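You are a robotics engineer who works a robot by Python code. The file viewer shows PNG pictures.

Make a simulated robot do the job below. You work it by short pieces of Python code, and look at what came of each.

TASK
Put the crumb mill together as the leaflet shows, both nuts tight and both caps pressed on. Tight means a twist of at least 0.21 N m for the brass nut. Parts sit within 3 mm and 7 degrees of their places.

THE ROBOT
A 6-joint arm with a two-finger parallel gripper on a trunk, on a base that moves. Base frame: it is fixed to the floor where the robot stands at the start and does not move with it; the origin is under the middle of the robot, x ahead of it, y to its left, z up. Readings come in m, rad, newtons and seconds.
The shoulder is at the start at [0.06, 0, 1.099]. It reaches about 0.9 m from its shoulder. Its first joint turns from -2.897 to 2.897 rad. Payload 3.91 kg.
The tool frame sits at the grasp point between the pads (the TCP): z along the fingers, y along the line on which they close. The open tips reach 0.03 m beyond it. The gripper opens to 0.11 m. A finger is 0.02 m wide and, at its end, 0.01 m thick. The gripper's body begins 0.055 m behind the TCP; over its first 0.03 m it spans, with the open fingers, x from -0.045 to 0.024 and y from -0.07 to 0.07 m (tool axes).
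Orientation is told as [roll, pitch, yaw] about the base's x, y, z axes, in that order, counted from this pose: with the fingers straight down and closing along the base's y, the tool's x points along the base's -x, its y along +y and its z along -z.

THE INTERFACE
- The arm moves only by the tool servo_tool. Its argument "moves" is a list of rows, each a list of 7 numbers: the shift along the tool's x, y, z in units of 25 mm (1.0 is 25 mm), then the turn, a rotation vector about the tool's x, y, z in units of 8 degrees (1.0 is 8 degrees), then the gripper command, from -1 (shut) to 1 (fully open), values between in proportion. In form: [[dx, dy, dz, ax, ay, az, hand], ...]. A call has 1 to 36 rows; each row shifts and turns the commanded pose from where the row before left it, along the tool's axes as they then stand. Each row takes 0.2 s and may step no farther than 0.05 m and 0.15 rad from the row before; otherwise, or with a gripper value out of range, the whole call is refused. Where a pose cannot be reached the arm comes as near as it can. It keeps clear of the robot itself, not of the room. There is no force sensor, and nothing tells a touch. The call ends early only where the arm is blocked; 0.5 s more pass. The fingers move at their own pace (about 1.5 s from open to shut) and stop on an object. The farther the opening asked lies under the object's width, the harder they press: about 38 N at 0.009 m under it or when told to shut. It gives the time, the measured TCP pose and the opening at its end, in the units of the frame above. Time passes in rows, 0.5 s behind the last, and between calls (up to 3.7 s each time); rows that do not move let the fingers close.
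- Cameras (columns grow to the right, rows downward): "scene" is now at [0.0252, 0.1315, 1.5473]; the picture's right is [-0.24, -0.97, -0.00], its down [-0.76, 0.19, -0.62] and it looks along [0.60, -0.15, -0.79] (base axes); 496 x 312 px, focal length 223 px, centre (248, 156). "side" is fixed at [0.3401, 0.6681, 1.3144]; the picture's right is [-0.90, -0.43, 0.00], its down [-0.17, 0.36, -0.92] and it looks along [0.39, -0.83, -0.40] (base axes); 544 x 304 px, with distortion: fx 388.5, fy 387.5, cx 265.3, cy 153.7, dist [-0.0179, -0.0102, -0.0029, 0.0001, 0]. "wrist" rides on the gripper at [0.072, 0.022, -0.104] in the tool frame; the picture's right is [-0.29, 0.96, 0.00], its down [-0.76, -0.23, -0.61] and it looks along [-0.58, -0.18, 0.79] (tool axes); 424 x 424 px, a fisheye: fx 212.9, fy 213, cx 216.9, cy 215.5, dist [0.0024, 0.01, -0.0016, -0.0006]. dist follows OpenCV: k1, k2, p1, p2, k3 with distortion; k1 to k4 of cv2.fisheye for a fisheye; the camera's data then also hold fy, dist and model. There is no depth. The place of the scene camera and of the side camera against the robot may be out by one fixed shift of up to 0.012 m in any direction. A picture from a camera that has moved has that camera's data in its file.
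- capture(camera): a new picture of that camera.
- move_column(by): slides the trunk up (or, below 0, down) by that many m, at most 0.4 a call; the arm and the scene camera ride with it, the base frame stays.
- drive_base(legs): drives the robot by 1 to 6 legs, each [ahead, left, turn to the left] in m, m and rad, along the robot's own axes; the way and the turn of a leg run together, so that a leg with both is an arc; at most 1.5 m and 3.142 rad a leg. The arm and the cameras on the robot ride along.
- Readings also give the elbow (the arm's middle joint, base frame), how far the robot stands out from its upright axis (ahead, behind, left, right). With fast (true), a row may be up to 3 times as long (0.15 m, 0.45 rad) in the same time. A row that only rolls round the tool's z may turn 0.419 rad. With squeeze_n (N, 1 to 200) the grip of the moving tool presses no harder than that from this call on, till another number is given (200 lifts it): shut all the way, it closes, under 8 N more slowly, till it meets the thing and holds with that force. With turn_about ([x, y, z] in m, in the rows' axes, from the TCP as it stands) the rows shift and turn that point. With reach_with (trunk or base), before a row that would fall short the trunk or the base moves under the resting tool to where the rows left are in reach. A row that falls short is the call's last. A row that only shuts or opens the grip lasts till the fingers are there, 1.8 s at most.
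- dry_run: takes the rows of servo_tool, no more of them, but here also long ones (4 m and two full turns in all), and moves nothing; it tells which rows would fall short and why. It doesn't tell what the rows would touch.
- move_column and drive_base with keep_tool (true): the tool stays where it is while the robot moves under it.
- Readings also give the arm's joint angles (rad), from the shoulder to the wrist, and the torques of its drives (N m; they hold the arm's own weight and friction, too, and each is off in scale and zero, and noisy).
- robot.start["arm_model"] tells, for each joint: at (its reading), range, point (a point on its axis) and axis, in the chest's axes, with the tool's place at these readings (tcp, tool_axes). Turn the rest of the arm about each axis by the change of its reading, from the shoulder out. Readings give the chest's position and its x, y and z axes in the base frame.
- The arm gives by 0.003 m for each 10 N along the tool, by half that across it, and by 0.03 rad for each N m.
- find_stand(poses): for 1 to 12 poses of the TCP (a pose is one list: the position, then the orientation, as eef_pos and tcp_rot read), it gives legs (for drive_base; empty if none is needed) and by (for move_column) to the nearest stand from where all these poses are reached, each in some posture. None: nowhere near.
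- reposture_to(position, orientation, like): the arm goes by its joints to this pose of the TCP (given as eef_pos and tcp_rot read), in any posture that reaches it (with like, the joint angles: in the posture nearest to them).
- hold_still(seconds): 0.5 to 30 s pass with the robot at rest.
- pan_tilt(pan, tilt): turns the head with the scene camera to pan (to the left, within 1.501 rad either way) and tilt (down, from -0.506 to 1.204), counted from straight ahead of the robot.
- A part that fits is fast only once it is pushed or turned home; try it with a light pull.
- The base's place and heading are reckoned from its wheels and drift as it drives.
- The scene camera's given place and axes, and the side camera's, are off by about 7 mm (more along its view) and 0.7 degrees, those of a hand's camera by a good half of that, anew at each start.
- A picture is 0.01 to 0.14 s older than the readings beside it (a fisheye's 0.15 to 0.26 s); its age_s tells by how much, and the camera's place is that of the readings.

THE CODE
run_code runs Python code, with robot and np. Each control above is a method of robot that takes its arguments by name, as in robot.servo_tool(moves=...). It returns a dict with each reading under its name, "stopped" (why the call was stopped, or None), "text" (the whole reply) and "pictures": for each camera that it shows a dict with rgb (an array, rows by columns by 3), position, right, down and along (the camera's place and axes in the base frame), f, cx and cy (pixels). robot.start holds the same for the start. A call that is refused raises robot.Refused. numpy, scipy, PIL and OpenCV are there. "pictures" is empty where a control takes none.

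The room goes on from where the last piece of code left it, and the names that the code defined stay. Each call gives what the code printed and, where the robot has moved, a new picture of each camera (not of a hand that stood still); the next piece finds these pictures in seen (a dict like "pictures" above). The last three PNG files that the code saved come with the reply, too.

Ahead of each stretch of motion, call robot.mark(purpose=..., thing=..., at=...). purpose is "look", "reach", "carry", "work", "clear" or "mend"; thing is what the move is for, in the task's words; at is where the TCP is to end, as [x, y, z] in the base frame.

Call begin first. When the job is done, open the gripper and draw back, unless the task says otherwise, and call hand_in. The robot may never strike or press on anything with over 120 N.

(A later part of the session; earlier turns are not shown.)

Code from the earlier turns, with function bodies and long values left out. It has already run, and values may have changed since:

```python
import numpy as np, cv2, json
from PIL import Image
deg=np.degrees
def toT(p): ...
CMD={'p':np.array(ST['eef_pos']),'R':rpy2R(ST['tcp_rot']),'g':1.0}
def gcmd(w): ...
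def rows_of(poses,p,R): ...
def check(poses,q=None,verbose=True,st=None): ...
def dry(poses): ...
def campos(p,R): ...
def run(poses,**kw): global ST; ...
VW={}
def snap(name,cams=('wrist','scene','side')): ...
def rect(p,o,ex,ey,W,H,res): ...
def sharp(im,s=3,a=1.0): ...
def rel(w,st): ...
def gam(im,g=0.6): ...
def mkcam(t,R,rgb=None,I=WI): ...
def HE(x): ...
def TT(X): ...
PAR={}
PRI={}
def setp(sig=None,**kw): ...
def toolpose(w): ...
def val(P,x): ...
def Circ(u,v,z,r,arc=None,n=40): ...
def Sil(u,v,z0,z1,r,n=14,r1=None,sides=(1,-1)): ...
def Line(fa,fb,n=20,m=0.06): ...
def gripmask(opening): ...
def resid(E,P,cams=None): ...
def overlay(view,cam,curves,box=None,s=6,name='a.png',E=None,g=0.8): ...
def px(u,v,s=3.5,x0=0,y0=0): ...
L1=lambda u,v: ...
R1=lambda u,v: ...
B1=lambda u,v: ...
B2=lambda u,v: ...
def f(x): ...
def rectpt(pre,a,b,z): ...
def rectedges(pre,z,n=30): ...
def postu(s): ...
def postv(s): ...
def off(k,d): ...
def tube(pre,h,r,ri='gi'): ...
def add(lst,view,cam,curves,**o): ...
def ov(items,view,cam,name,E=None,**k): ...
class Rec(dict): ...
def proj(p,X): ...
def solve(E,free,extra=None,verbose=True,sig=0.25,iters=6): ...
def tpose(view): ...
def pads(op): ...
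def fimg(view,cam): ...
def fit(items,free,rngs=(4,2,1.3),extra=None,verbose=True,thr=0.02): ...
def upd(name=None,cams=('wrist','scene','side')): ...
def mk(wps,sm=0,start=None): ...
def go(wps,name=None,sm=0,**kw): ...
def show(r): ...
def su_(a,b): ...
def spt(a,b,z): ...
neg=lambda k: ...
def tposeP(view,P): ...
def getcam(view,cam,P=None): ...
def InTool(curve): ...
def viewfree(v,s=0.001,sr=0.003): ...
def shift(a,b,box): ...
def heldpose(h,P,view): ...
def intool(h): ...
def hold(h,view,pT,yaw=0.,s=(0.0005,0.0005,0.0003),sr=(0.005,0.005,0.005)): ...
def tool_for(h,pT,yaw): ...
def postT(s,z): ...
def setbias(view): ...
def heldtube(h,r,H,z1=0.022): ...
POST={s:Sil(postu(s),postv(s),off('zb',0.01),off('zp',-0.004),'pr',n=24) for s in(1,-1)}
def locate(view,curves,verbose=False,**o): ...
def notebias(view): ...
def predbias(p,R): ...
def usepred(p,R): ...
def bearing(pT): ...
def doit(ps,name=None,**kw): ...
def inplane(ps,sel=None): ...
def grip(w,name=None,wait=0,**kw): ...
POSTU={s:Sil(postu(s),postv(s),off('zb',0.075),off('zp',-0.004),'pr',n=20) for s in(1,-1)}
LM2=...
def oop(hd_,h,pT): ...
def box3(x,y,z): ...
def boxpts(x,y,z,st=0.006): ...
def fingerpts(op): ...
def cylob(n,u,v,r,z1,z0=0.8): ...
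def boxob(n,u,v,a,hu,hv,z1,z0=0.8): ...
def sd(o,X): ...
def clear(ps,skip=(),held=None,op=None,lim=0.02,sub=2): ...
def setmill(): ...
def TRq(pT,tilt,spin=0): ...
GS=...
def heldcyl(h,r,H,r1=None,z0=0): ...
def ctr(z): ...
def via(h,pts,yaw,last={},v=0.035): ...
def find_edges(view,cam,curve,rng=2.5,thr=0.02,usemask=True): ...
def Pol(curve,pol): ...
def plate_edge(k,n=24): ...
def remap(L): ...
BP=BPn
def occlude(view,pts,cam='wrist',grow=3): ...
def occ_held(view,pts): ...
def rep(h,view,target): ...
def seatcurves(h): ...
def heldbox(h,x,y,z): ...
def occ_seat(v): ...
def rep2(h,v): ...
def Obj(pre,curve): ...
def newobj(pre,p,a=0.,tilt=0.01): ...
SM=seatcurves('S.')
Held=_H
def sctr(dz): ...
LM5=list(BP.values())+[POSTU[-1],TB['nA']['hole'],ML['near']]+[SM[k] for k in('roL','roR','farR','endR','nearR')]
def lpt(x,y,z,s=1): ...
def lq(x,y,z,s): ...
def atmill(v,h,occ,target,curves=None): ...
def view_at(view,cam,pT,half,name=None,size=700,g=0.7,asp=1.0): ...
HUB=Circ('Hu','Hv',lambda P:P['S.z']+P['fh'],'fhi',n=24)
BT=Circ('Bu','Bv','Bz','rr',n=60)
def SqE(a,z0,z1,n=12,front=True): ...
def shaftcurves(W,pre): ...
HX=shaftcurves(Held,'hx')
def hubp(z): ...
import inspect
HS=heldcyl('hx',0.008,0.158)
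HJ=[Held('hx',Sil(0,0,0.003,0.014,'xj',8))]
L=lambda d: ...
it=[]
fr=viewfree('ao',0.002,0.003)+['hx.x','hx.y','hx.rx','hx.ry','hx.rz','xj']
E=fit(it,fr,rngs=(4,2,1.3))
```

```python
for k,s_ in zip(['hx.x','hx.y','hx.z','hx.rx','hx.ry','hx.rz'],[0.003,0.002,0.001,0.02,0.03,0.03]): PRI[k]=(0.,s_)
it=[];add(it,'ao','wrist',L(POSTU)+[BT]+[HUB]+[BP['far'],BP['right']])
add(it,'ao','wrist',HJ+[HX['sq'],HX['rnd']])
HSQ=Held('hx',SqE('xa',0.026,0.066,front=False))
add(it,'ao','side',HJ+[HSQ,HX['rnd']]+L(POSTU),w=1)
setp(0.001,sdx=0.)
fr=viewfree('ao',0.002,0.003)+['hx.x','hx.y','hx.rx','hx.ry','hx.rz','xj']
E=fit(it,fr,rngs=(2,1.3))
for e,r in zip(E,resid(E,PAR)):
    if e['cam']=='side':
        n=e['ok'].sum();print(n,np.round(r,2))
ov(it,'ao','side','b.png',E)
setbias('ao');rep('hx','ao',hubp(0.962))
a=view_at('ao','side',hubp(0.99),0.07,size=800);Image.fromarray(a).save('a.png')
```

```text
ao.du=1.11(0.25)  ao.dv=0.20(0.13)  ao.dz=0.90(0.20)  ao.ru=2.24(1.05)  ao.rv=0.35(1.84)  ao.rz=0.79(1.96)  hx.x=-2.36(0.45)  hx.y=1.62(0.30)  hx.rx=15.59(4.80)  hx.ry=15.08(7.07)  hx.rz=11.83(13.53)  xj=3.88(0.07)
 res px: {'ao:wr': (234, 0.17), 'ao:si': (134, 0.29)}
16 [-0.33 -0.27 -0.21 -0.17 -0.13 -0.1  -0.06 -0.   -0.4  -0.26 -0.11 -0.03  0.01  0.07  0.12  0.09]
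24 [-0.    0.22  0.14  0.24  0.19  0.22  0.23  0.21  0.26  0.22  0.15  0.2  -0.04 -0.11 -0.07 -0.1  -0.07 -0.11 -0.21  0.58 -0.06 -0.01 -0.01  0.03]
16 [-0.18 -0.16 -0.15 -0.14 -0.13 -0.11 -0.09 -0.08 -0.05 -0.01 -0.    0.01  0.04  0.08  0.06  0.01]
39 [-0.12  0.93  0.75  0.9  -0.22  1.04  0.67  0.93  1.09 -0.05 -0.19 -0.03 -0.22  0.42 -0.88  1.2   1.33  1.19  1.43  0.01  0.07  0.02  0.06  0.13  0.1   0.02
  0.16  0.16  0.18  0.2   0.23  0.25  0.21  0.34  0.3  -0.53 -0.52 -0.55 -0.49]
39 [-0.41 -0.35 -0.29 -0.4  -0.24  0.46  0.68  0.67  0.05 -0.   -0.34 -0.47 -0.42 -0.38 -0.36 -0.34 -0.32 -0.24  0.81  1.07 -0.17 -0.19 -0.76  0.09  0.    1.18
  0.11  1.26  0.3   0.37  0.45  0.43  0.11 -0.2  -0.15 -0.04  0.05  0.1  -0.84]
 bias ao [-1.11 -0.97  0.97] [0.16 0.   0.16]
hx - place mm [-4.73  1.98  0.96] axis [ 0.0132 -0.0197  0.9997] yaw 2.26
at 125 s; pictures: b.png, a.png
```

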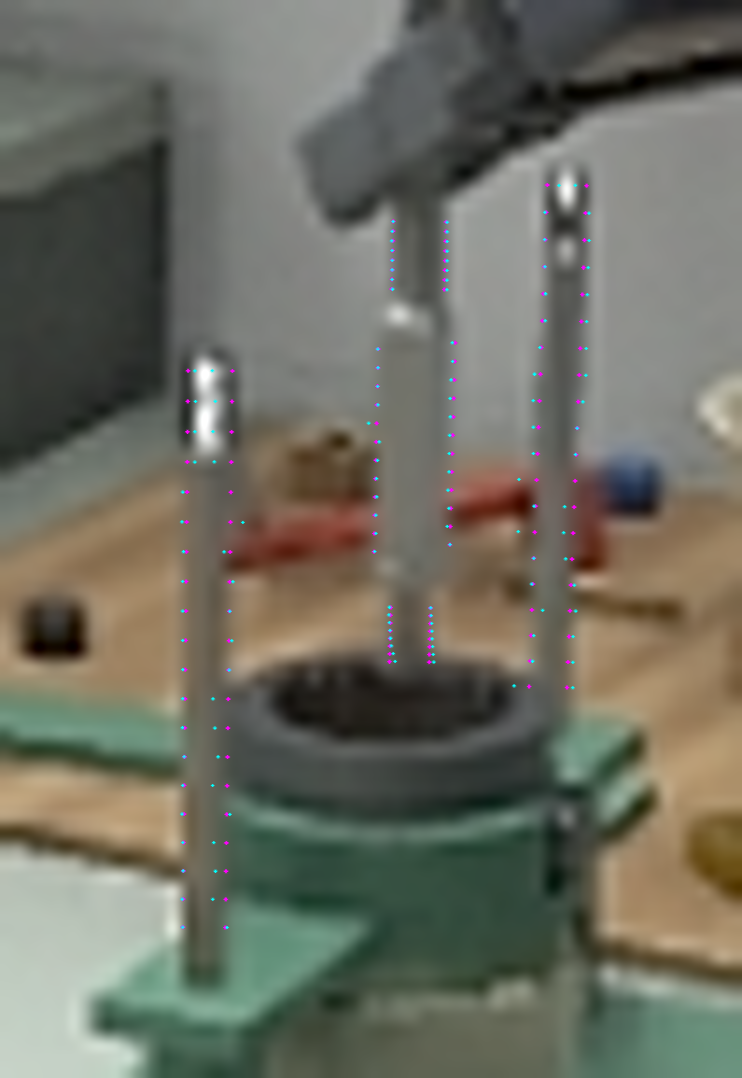

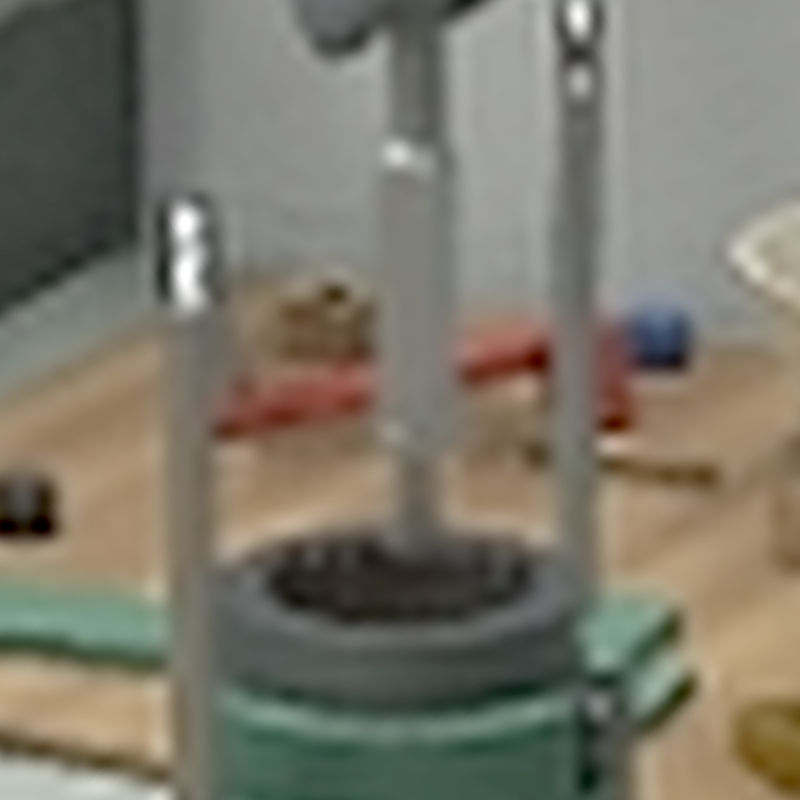

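```python
box=(160,55,240,215)
ims=[cv2.resize(gam(VW[v]['wrist']['rgb'],0.6)[box[1]:box[3],box[0]:box[2]],None,fx=7,fy=7,interpolation=cv2.INTER_CUBIC) for v in('an','ao')]
Image.fromarray(np.concatenate(ims,1)).save('a.png')
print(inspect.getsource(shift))
for b in [(186,95,204,125),(192,130,214,156),(202,155,214,175)]:
    print(b,shift('an','ao',b))
```

```text
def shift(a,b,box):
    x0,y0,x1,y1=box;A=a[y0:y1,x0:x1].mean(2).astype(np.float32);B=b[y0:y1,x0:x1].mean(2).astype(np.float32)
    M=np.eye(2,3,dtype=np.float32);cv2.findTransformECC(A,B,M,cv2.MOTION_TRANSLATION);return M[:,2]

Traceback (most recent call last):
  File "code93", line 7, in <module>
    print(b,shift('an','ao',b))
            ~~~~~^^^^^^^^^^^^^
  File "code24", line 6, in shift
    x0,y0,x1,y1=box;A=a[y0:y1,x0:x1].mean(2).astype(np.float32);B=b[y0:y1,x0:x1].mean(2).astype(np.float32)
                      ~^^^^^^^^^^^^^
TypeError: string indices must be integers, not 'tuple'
at 125 s; pictures: a.png
```

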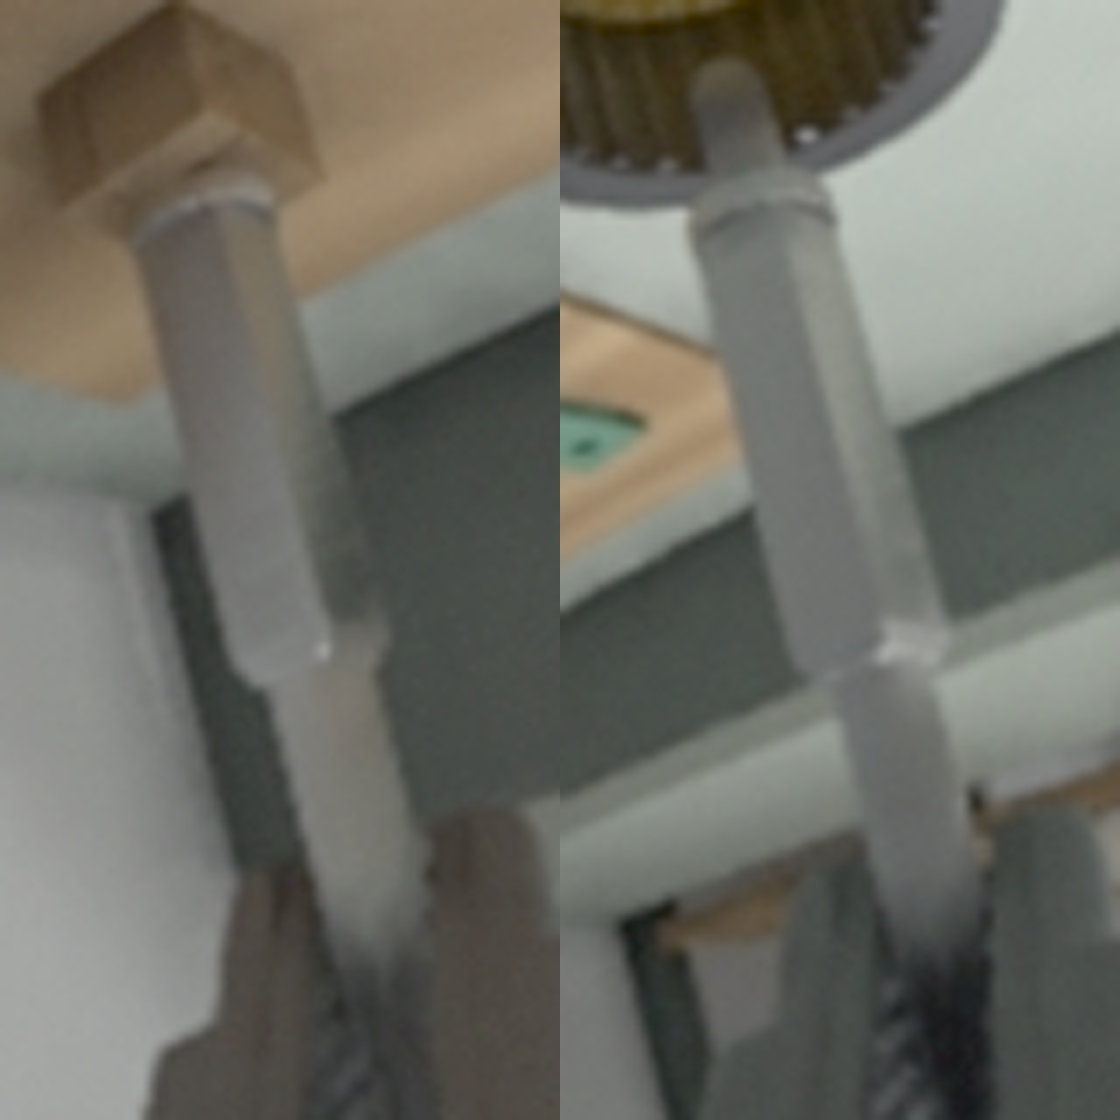

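```python
A=VW['an']['wrist']['rgb'];B=VW['ao']['wrist']['rgb']
for b in [(183,81,198,90),(184,82,197,88),(196,142,212,155)]:
    try: print(b,shift(A,B,b))
    except Exception as e: print('fail')
for v in('an','ao'):
    im=VW[v]['wrist']['rgb'].astype(float).mean(2)
    print(v);print(im[78:90,183:199:2].round(0).T.astype(int))
# look at the shaft in the earlier views
ims=[view_at(v,'wrist',[PAR['X.u'],PAR['X.v'],PAR['zm']+0.025],0.025,size=500) for v in('al','am','an')]
Image.fromarray(np.concatenate(ims,1)).save('a.png')
ims=[view_at('ao','wrist',hubp(0.962)+[-0.003,0.001,0.0],0.035,size=900,g=0.5)]
Image.fromarray(np.concatenate(ims,1)).save('b.png')
```

```text
(183, 81, 198, 90) [-2.1312 -0.735 ]
fail
fail
an
[[49 46 45 42 42 44 49 56 52 45 40 40]
 [48 43 41 43 46 56 60 51 43 40 39 40]
 [39 33 42 47 53 69 68 47 40 39 43 45]
 [28 40 52 57 65 65 48 39 44 44 48 46]
 [41 51 59 64 75 69 58 56 55 53 52 49]
 [46 56 63 72 79 66 58 61 60 60 59 60]
 [51 58 70 77 83 73 54 55 59 60 59 61]
 [53 54 63 75 84 84 63 48 51 56 60 58]]
ao
[[ 47  49  54  65  69  70  68  57  46  49  58  61]
 [ 47  49  60  68  70  73  65  50  50  56  58  60]
 [ 51  61  70  71  73  71  61  55  56  59  60  66]
 [ 57  66  73  75  81  75  60  59  62  64  67  68]
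 [ 65  75  76  77  86  78  68  66  69  69  71  72]
 [ 56  74  78  83  91  76  66  71  74  76  79  86]
 [ 54  64  77  82  88  86  66  68  83  87  87  90]
 [ 51  74 111 106  92  90  72  60  69  82  87  89]]
at 125 s; pictures: a.png, b.png
```

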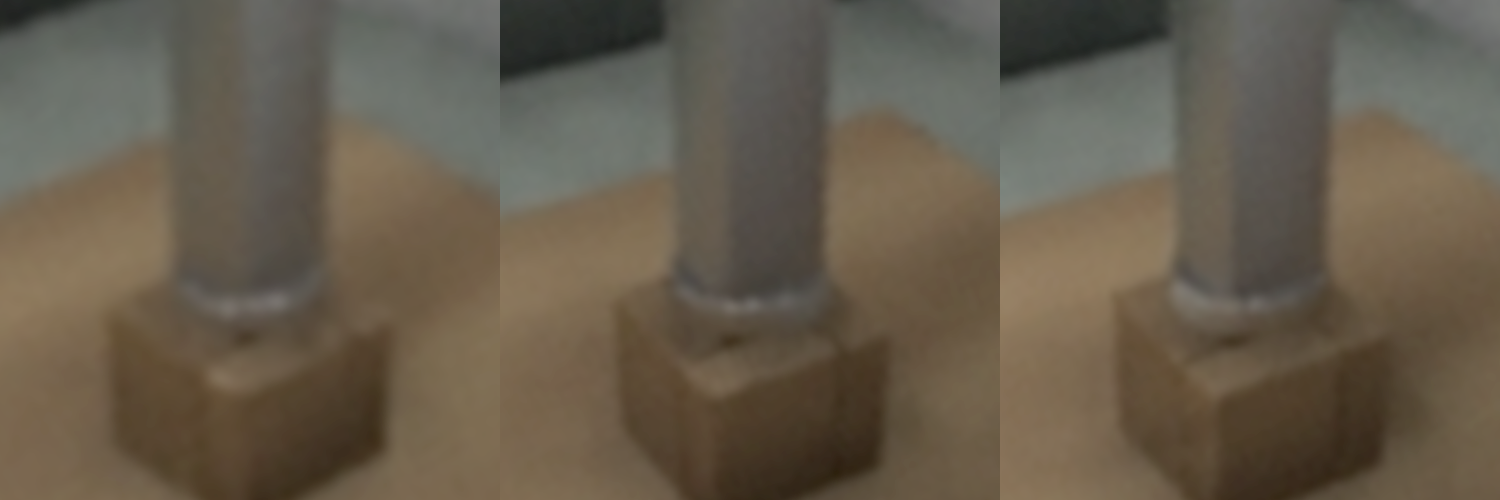

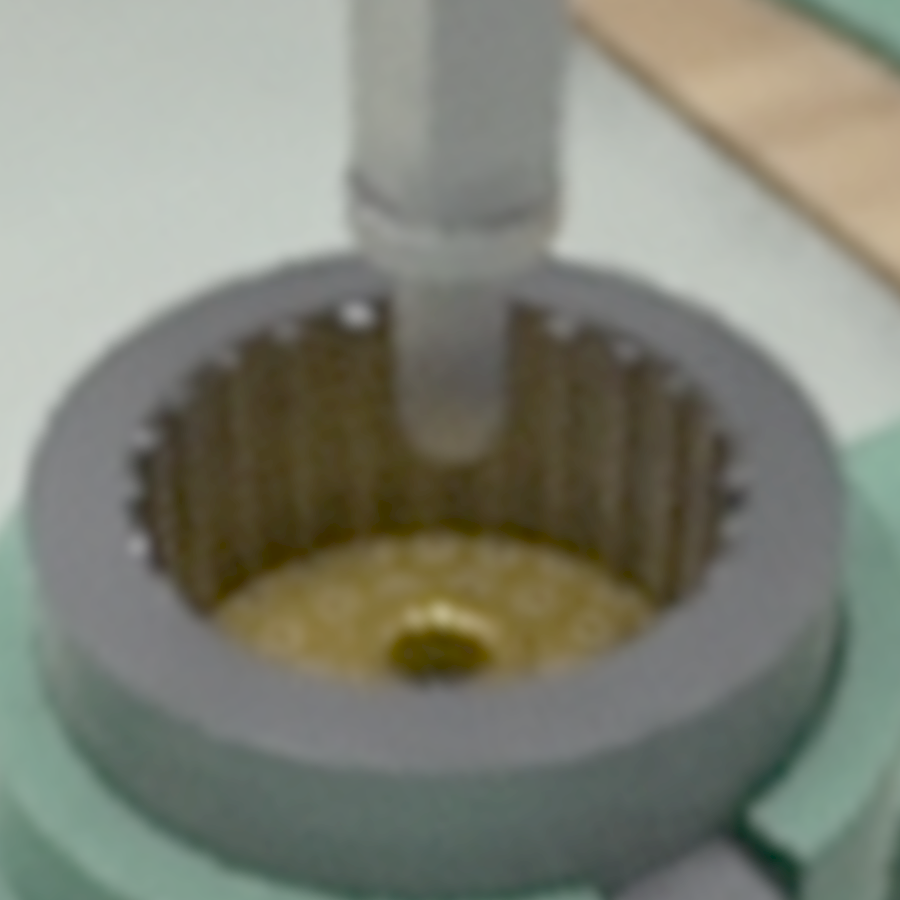

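```python
# average several still side pictures to cut the grain
def avg(view,cam,n=8):
    acc=VW[view][cam]['rgb'].astype(float)
    for _ in range(n-1): acc=acc+robot.capture(camera=cam)['pictures'][cam]['rgb']
    VW[view][cam]=dict(VW[view][cam]);VW[view][cam]['rgb']=np.clip(acc/n+0.5,0,255).astype(np.uint8)
BS_=Sil('Bu','Bv',0.945,0.956,'rr',8)
it2=[];add(it2,'ao','side',[BT,BS_,Circ('Bu','Bv','Bz',0.0245)]+HJ+[HSQ,HX['rnd']]+L(POSTU))
E2=[find_edges(*i[:3],rng=1.3) for i in it2]
overlay('ao','side',[i[2] for i in it2[:4]],name='a.png',E=E2[:4],box=(278,100,320,135),s=28)
for e,r in zip(E2[:2],resid([dict(e,w=1) for e in E2[:2]],PAR)): print(np.round(r,2))
```

```text
[ 0.48  0.57  0.65  0.76 -0.58 -0.46 -0.49 -0.72  0.13  0.1  -0.02 -0.26 -0.3   1.18  1.12  1.09  0.71  0.71  0.81  0.87  0.89  0.87  0.81 -0.51 -0.52 -0.16
 -0.14 -0.25 -0.27 -0.18 -0.13 -0.06  0.15  1.27 -1.41  1.31  1.31  0.2   0.17  0.17  0.21  0.24  0.1   0.06  0.24  0.37  0.38  0.16 -1.05 -0.15 -0.01  0.02
  0.02  0.05  0.31  0.32  0.25  0.26  0.38  0.43]
[-0.5  -0.44 -0.41 -0.64 -1.22 -1.33 -1.42 -1.43  0.16  0.34  0.35  0.31  0.29  0.34  0.38  0.42]
at 125 s; pictures: a.png
```

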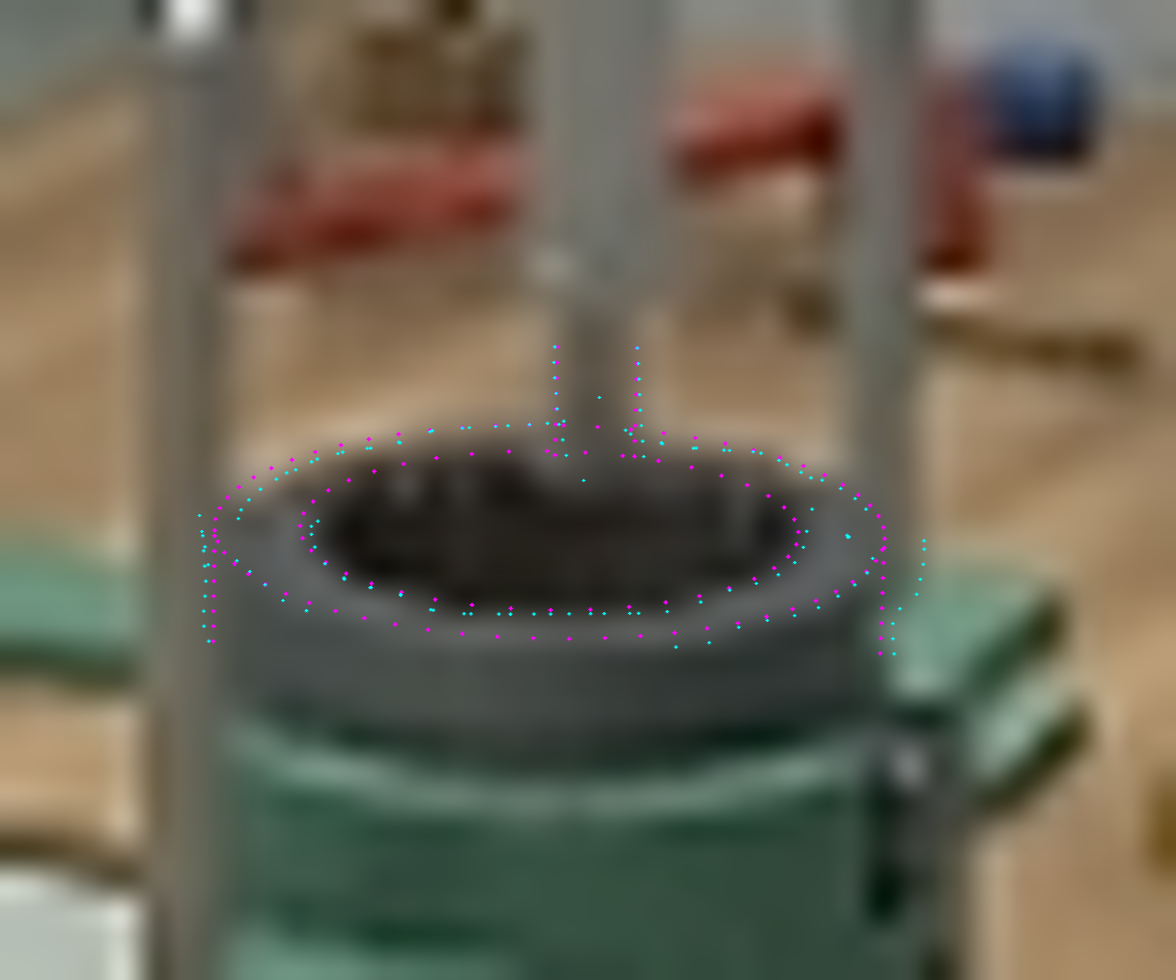

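```python
for k,s_ in zip(['hx.x','hx.y','hx.z','hx.rx','hx.ry','hx.rz'],[0.001,0.001,0.001,0.008,0.008,0.02]): PRI[k]=(0.,s_);PAR[k]=0.
setp(0.001,Bri=0.0245)
PRI['sd3']=(PAR['sd3'],0.001);PRI['sd4']=(PAR['sd4'],0.001)
BI=Circ('Bu','Bv','Bz','Bri')
it=[];add(it,'ao','wrist',L(POSTU)+[BT]+[HUB]+[BP['far'],BP['right']])
add(it,'ao','wrist',HJ+[HX['sq'],HX['rnd']])
add(it,'ao','side',HJ+[HSQ,HX['rnd']]+[BI],w=1)
fr=viewfree('ao',0.002,0.003)+['hx.x','hx.y','hx.rx','hx.ry','hx.rz','xj','sd3','sd4','Bri']
E=fit(it,fr,rngs=(2,1.3,1))
setbias('ao');rep('hx','ao',hubp(0.962))
HS=heldcyl('hx',0.008,0.158)
ps=mk(via('hx',[hubp(0.955),hubp(0.940)],deg(PAR['ba']),last=dict(v=0.012),v=0.012));check(ps)
pe=mk(via('hx',[hubp(0.955),hubp(0.917)],deg(PAR['ba'])));clear(pe,op=0.0092)
```

```text
ao.du=1.23(0.25)  ao.dv=0.25(0.13)  ao.dz=0.85(0.19)  ao.ru=1.88(1.01)  ao.rv=0.70(1.80)  ao.rz=0.05(1.92)  hx.x=-0.26(0.55)  hx.y=0.31(0.35)  hx.rx=8.68(3.34)  hx.ry=4.55(4.86)  hx.rz=8.25(11.82)  xj=3.95(0.07)  sd3=-2.56(0.37)  sd4=-5.32(0.34)  Bri=25.16(0.53)
 res px: {'ao:wr': (231, 0.17), 'ao:si': (95, 0.27)}
 bias ao [-0.99 -0.92  0.92] [0.14 0.02 0.12]
hx - place mm [-2.52  0.74  0.91] axis [ 0.0027 -0.0128  0.9999] yaw 2.0
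rows 5 worst ik err 0.0000 q end [-0.07  0.4   0.    2.07  0.97 -0.45 -0.67] min [-0.07  0.35  0.    2.06  0.97 -0.45 -0.78] max [-0.07  0.4   0.    2.07  1.07 -0.42 -0.67] max dq 0.06
 clear mm: {}
at 125 s; pictures: none, as the robot has not moved
```

```python
ps=mk(via('hx',[hubp(0.955),hubp(0.9395)],deg(PAR['ba']),last=dict(v=0.012),v=0.012))
doit(ps,'ap')
occ_held('ap',HS)
it=[];add(it,'ap','wrist',L(POSTU)+[BT]+[BP['far']])
add(it,'ap','wrist',HJ+[HX['sq'],HX['rnd']])
add(it,'ap','side',[HSQ,HX['rnd']],w=1)
E=fit(it,viewfree('ap',0.002,0.003),rngs=(4,2,1.3))
setbias('ap');rep('hx','ap',hubp(0.9395))
view_at('ap','wrist',hubp(0.94),0.03,'b.png',size=900,g=0.5)
overlay('ap','wrist',[HUB,BT,Held('hx',Circ(0,0,0.001,0.004))]+HJ,name='a.png',g=0.5);
```

```text
t 126.0 open 0.0092 stopped None q [-0.07, 0.394, 0.0, 2.073, 0.967, -0.45, -0.67] tau [2.1, -11.22, 0.1, -5.35, -0.56, -0.94, 0.17]
 err(T) mm [-0.4 -0.3 -0.2] rot deg [-0.29 -0.15  0.2 ] T [ 0.0035 -0.0007  1.0523]
ap.du=0.39(0.18)  ap.dv=-0.91(0.12)  ap.dz=1.10(0.16)  ap.ru=-0.67(1.44)  ap.rv=1.55(1.28)  ap.rz=-1.70(1.74)
 res px: {'ap:wr': (186, 0.23), 'ap:si': (40, 0.25)}
 bias ap [ 0.7  -0.71  1.01] [-0.11  0.07  0.17]
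hx - place mm [ 1.6  -0.27  0.11] axis [0.0008 0.0043 1.    ] yaw 1.5
at 126 s; pictures: scene, wrist, side, b.png, a.png
```

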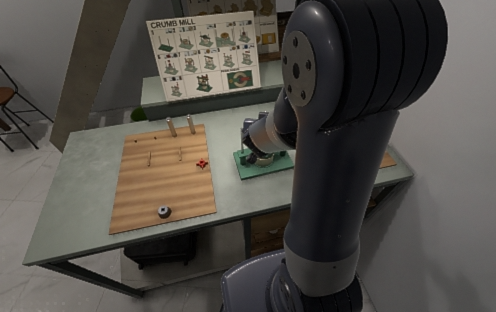

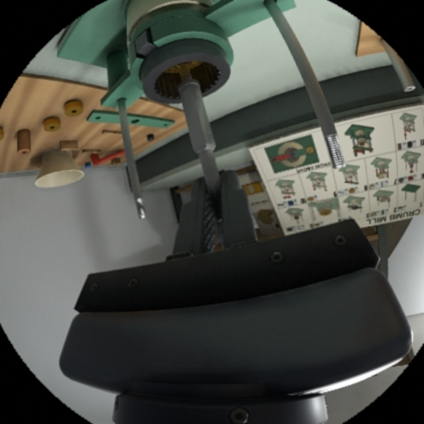

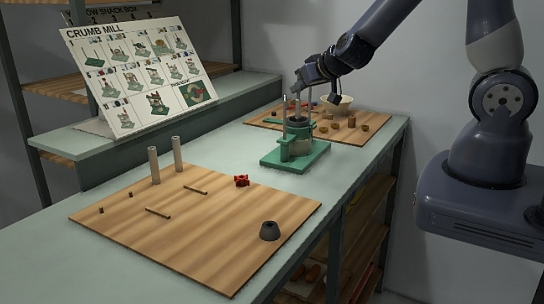

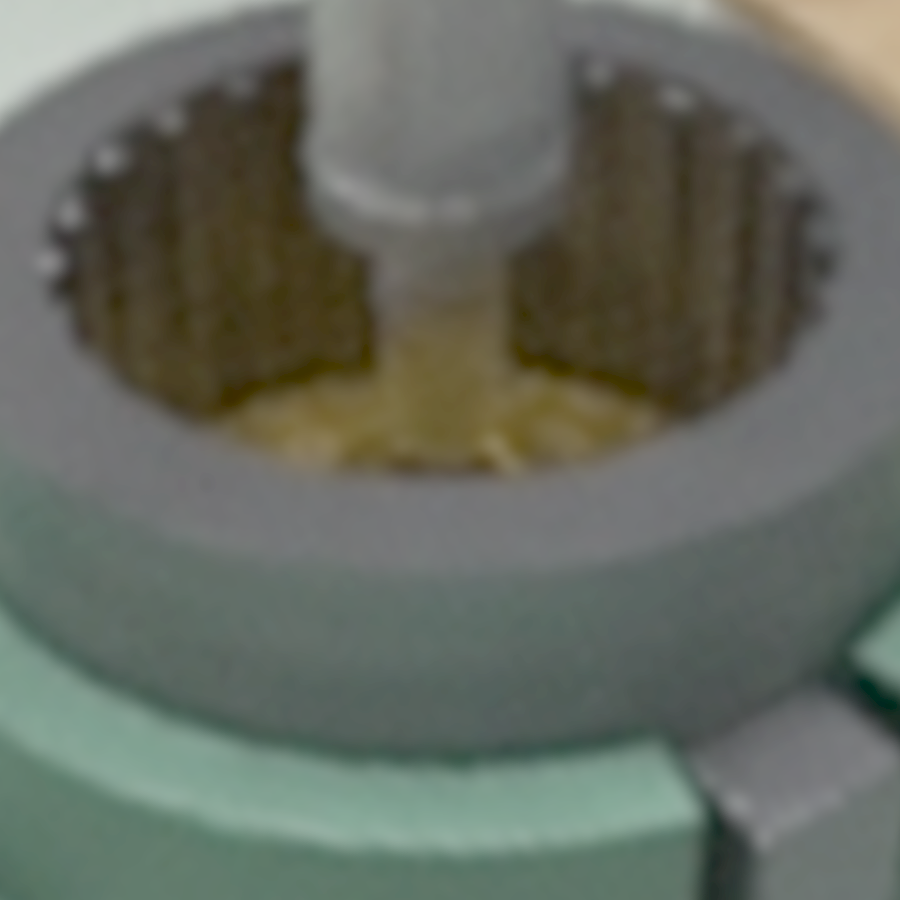

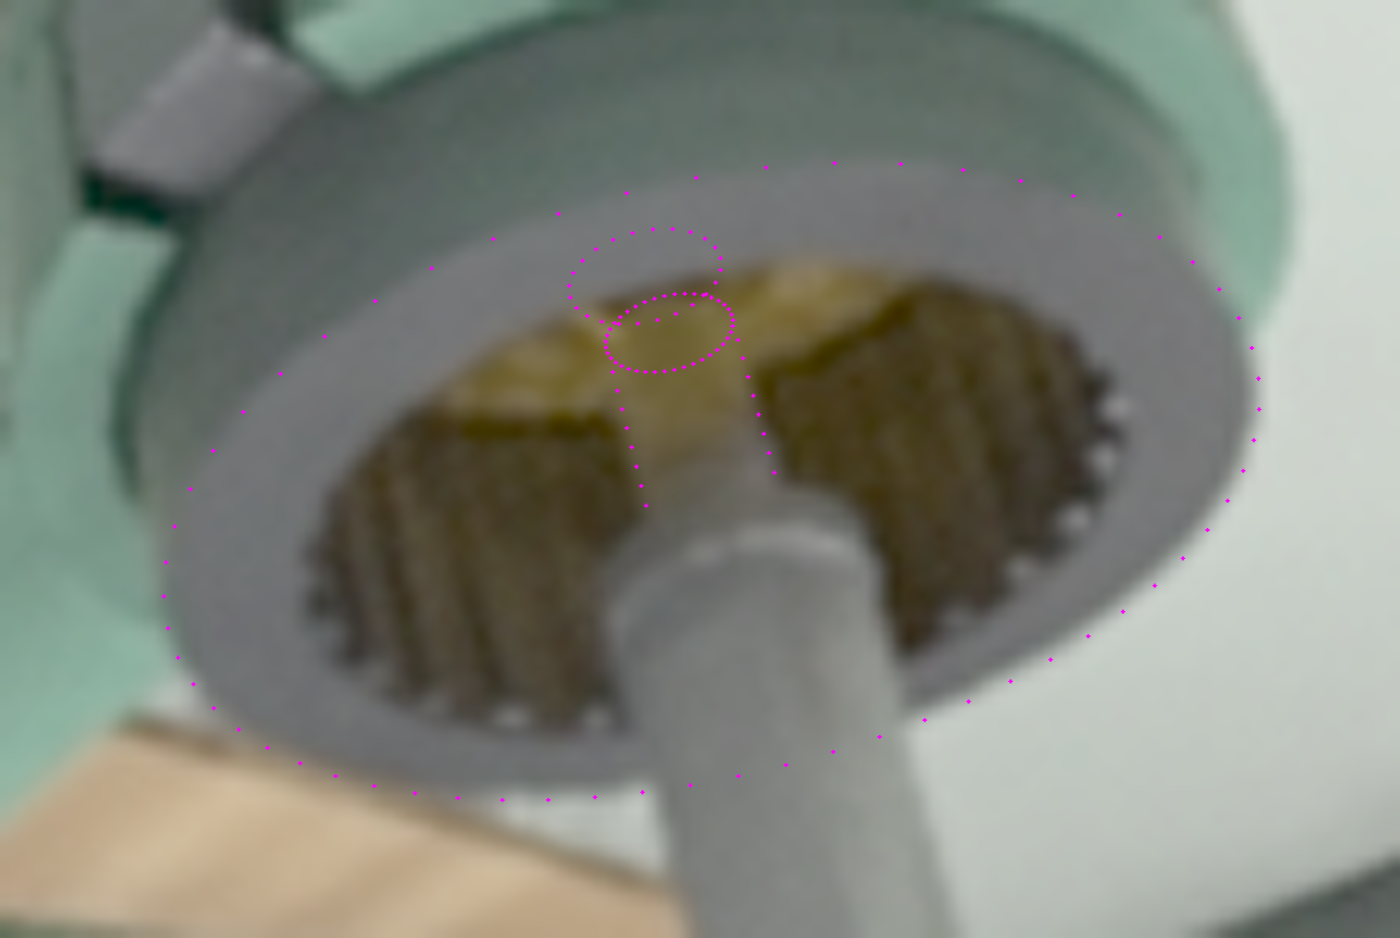

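```python
def axp(z): return np.array([PAR['Hu']+0.0005,PAR['Hv']-0.0003,z])
ps=mk(via('hx',[axp(0.9385),axp(0.9315)],deg(PAR['ba']),last=dict(v=0.004),v=0.002));print(len(ps))
doit(ps,'aq')
def shaftfit(v,z):
    occ_held(v,HS)
    it=[];add(it,v,'wrist',L(POSTU)+[BT]+[BP['far']])
    E=fit(it,viewfree(v,0.002,0.003),rngs=(4,2,1.3))
    rep('hx',v,axp(z));p,R=tposeP(v,PAR);c=VW[v]['cmd'];print('true-cmd',((p-toT(c['p']))*1000).round(2))
    it=[];add(it,v,'wrist',[HX['sq'],HX['rnd']]);E=[dict(find_edges(*i[:3],rng=2),w=1) for i in it]
    print([np.round(r,2) for r in resid(E,PAR)])
    overlay(v,'wrist',[BT,Held('hx',Circ(0,0,0.0215,0.0072)),HX['sq']]+HJ,name='a.png',g=0.5);
shaftfit('aq',0.9315)
```

```text
6
t 127.3 open 0.0092 stopped None q [-0.063, 0.417, 0.0, 2.08, 0.908, -0.463, -0.607] tau [2.7, -11.19, 0.13, -5.12, -0.53, -1.11, 0.12]
 err(T) mm [ 0.7 -0.4 -0.4] rot deg [-0.31  0.01  0.2 ] T [ 0.0034 -0.0013  1.044 ]
aq.du=0.93(0.23)  aq.dv=-0.53(0.13)  aq.dz=1.56(0.17)  aq.ru=0.07(1.58)  aq.rv=8.12(1.43)  aq.rz=0.71(2.08)
 res px: {'aq:wr': (134, 0.33)}
hx - place mm [-0.29 -0.34 -0.31] axis [0.0063 0.0002 1.    ] yaw 1.49
true-cmd [ 1.12 -1.03  0.77]
[array([-0.55,  0.11,  0.15,  0.1 , -0.16, -0.12,  0.04,  0.03, -0.01, -0.09, -0.22, -0.08, -0.04,  0.01,  0.01, -0.17, -0.23, -0.27, -0.31, -0.25, -0.15,
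       -0.07, -0.21, -0.23, -0.22,  0.17,  0.19,  0.09, -0.46, -0.13, -0.18,  0.27]), array([ 0.1 ,  0.17,  0.36,  0.03,  0.21, -0.23, -0.05, -0.55,  0.02,  0.35,  0.03])]
at 127 s; pictures: scene, wrist, side, a.png
```

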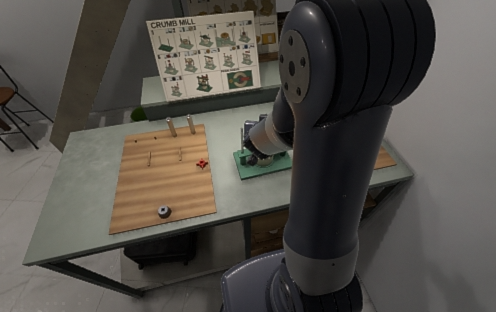

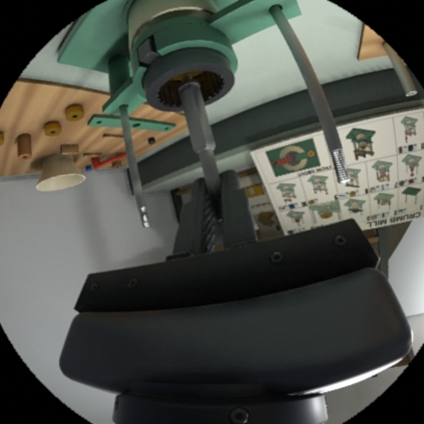

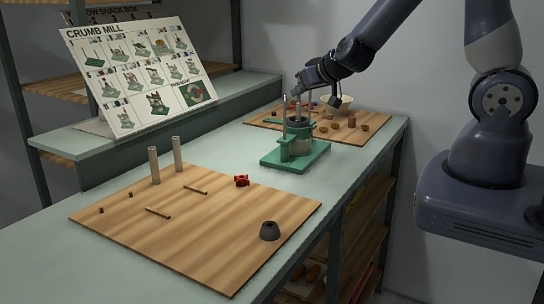

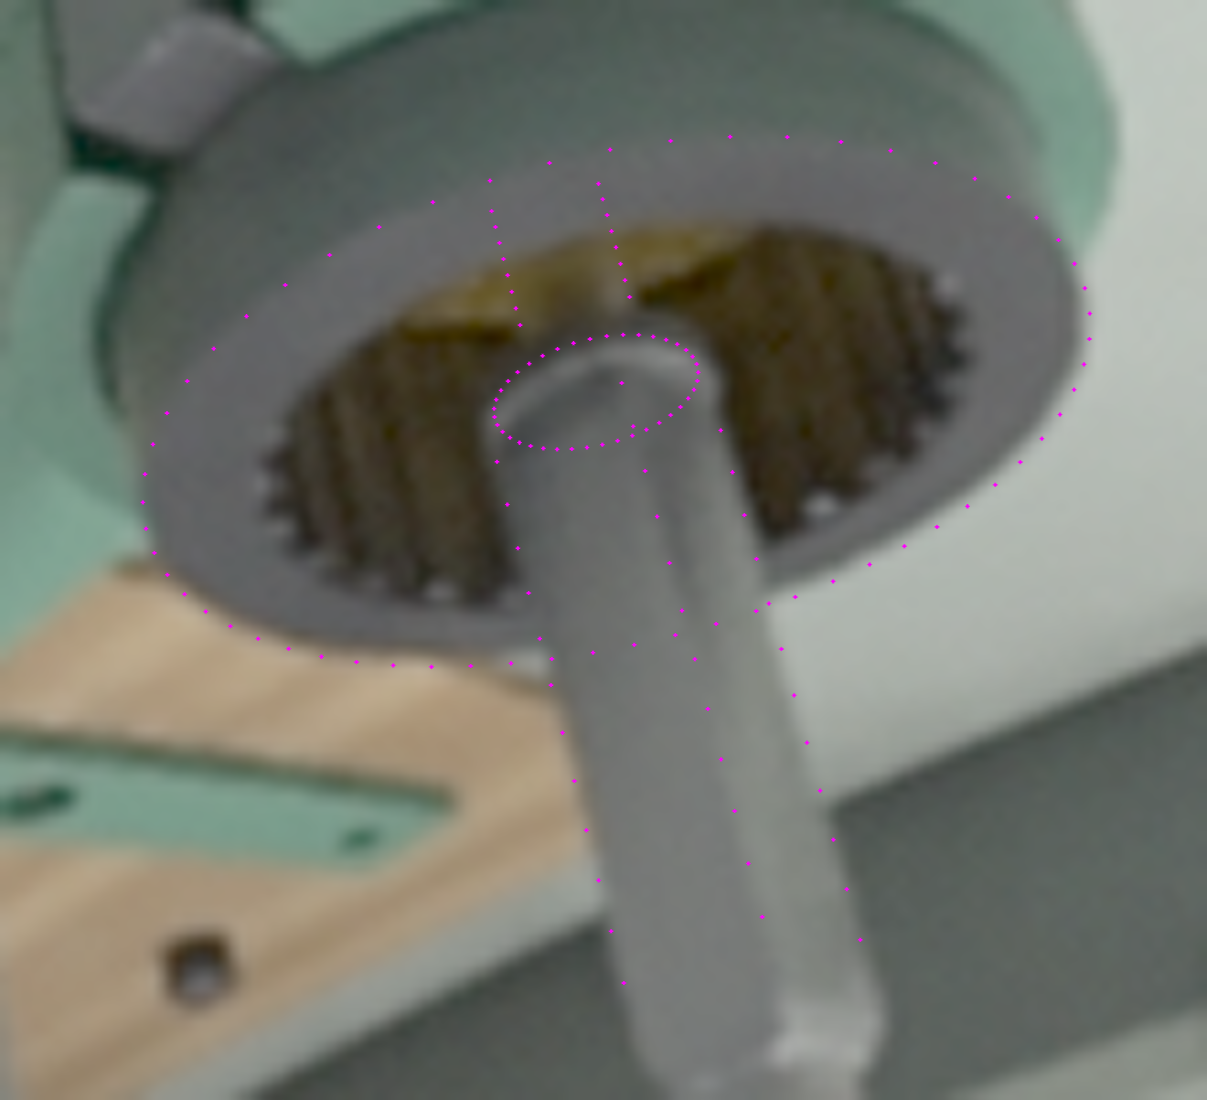

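```python
ps=mk(via('hx',[axp(0.9185)+[0.0002,0,0]],deg(PAR['ba']),last=dict(v=0.005)));print(len(ps))
doit(ps,'ar')
shaftfit('ar',0.9185)
```

```text
6
t 128.6 open 0.0092 stopped None q [-0.065, 0.456, 0.0, 2.091, 0.834, -0.499, -0.524] tau [2.3, -10.6, 0.14, -4.12, -0.42, -0.97, 0.12]
 err(T) mm [-0.4 -0.4 -0.9] rot deg [-0.33 -0.17  0.24] T [ 0.0025 -0.0014  1.0305]
ar.du=2.15(0.21)  ar.dv=-0.19(0.11)  ar.dz=0.36(0.15)  ar.ru=2.31(1.52)  ar.rv=0.38(1.94)  ar.rz=-0.86(2.16)
 res px: {'ar:wr': (118, 0.18)}
hx - place mm [ 0.65 -0.58 -0.33] axis [-0.0051  0.0032  1.    ] yaw 1.41
true-cmd [ 0.56 -0.92  0.61]
[array([ 0.17, -0.38, -0.5 , -0.51, -0.28, -0.05,  0.03,  0.02, -0.08, -0.16, -0.22,  0.08, -0.  ,  0.09, -0.  , -0.12, -0.15,  0.03, -0.05, -0.01, -0.3 ,
       -0.12, -0.26, -0.42, -0.52,  0.59,  0.19,  0.02, -0.12, -0.19,  0.37]), array([-0.04, -0.1 , -0.02, -0.21,  0.23,  0.27, -0.18, -0.12, -0.01, -1.31,  0.32,  0.05])]
at 129 s; pictures: scene, wrist, side, a.png
```

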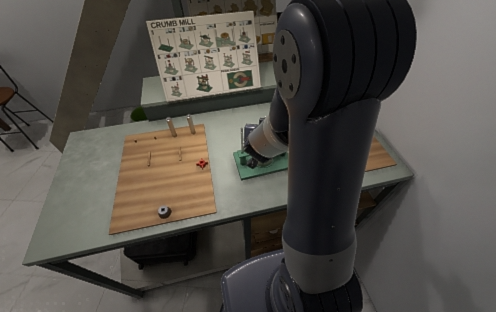

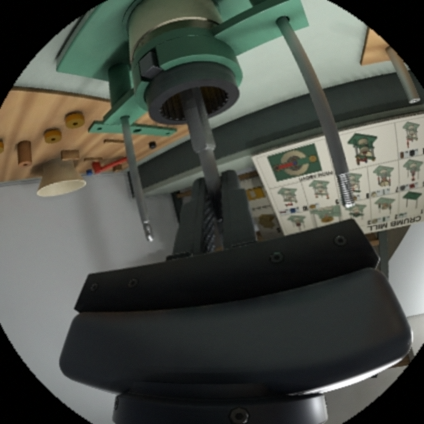

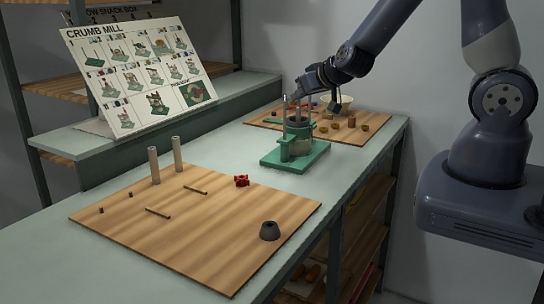

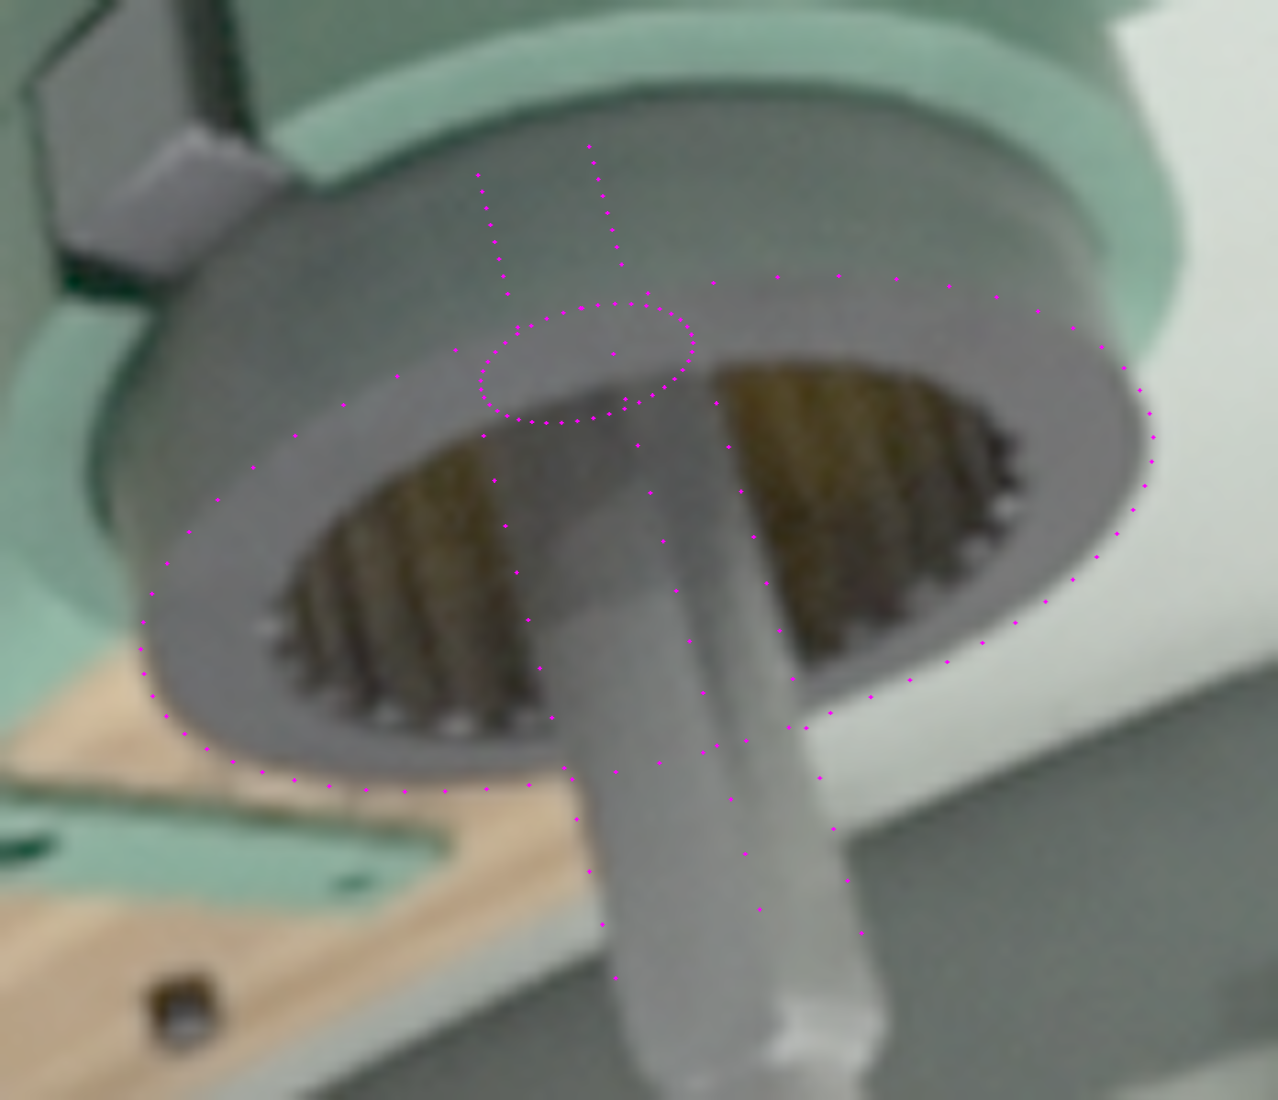

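```python
robot.mark(purpose='clear',thing='shaft',at=[float(x) for x in CMD['p']-0.05*CMD['R'][:,2]])
ps=[(CMD['p']+[0,0,-0.0006],CMD['R'],-1),(CMD['p']+[0,0,-0.0006],CMD['R'],gcmd(0.036))]+[(CMD['p']+[0,0,-0.0006],CMD['R'],gcmd(0.036))]
doit(ps,'as')
p_,R_=heldpose('hx',PAR,'ar')
ks=newobj('X.',[PAR['Hu']+0.0007,PAR['Hv']-0.0005,0.9175],PAR['ba'],tilt=0.05)
SX=shaftcurves(Obj,'X.')
view_at('as','wrist',hubp(1.01),0.08,'a.png',size=1000)
view_at('as','side',hubp(1.01),0.08,'b.png',size=800);
```

```text
t 129.7 open 0.0362 stopped None q [-0.063, 0.457, 0.0, 2.086, 0.845, -0.487, -0.538] tau [1.78, -11.09, 0.15, -4.52, -0.52, -0.97, 0.22]
 err(T) mm [ 1.3 -2.6 -0.3] rot deg [-0.24  0.36  0.17] T [ 0.0042 -0.0035  1.0305]
at 130 s; pictures: scene, wrist, side, a.png, b.png
```

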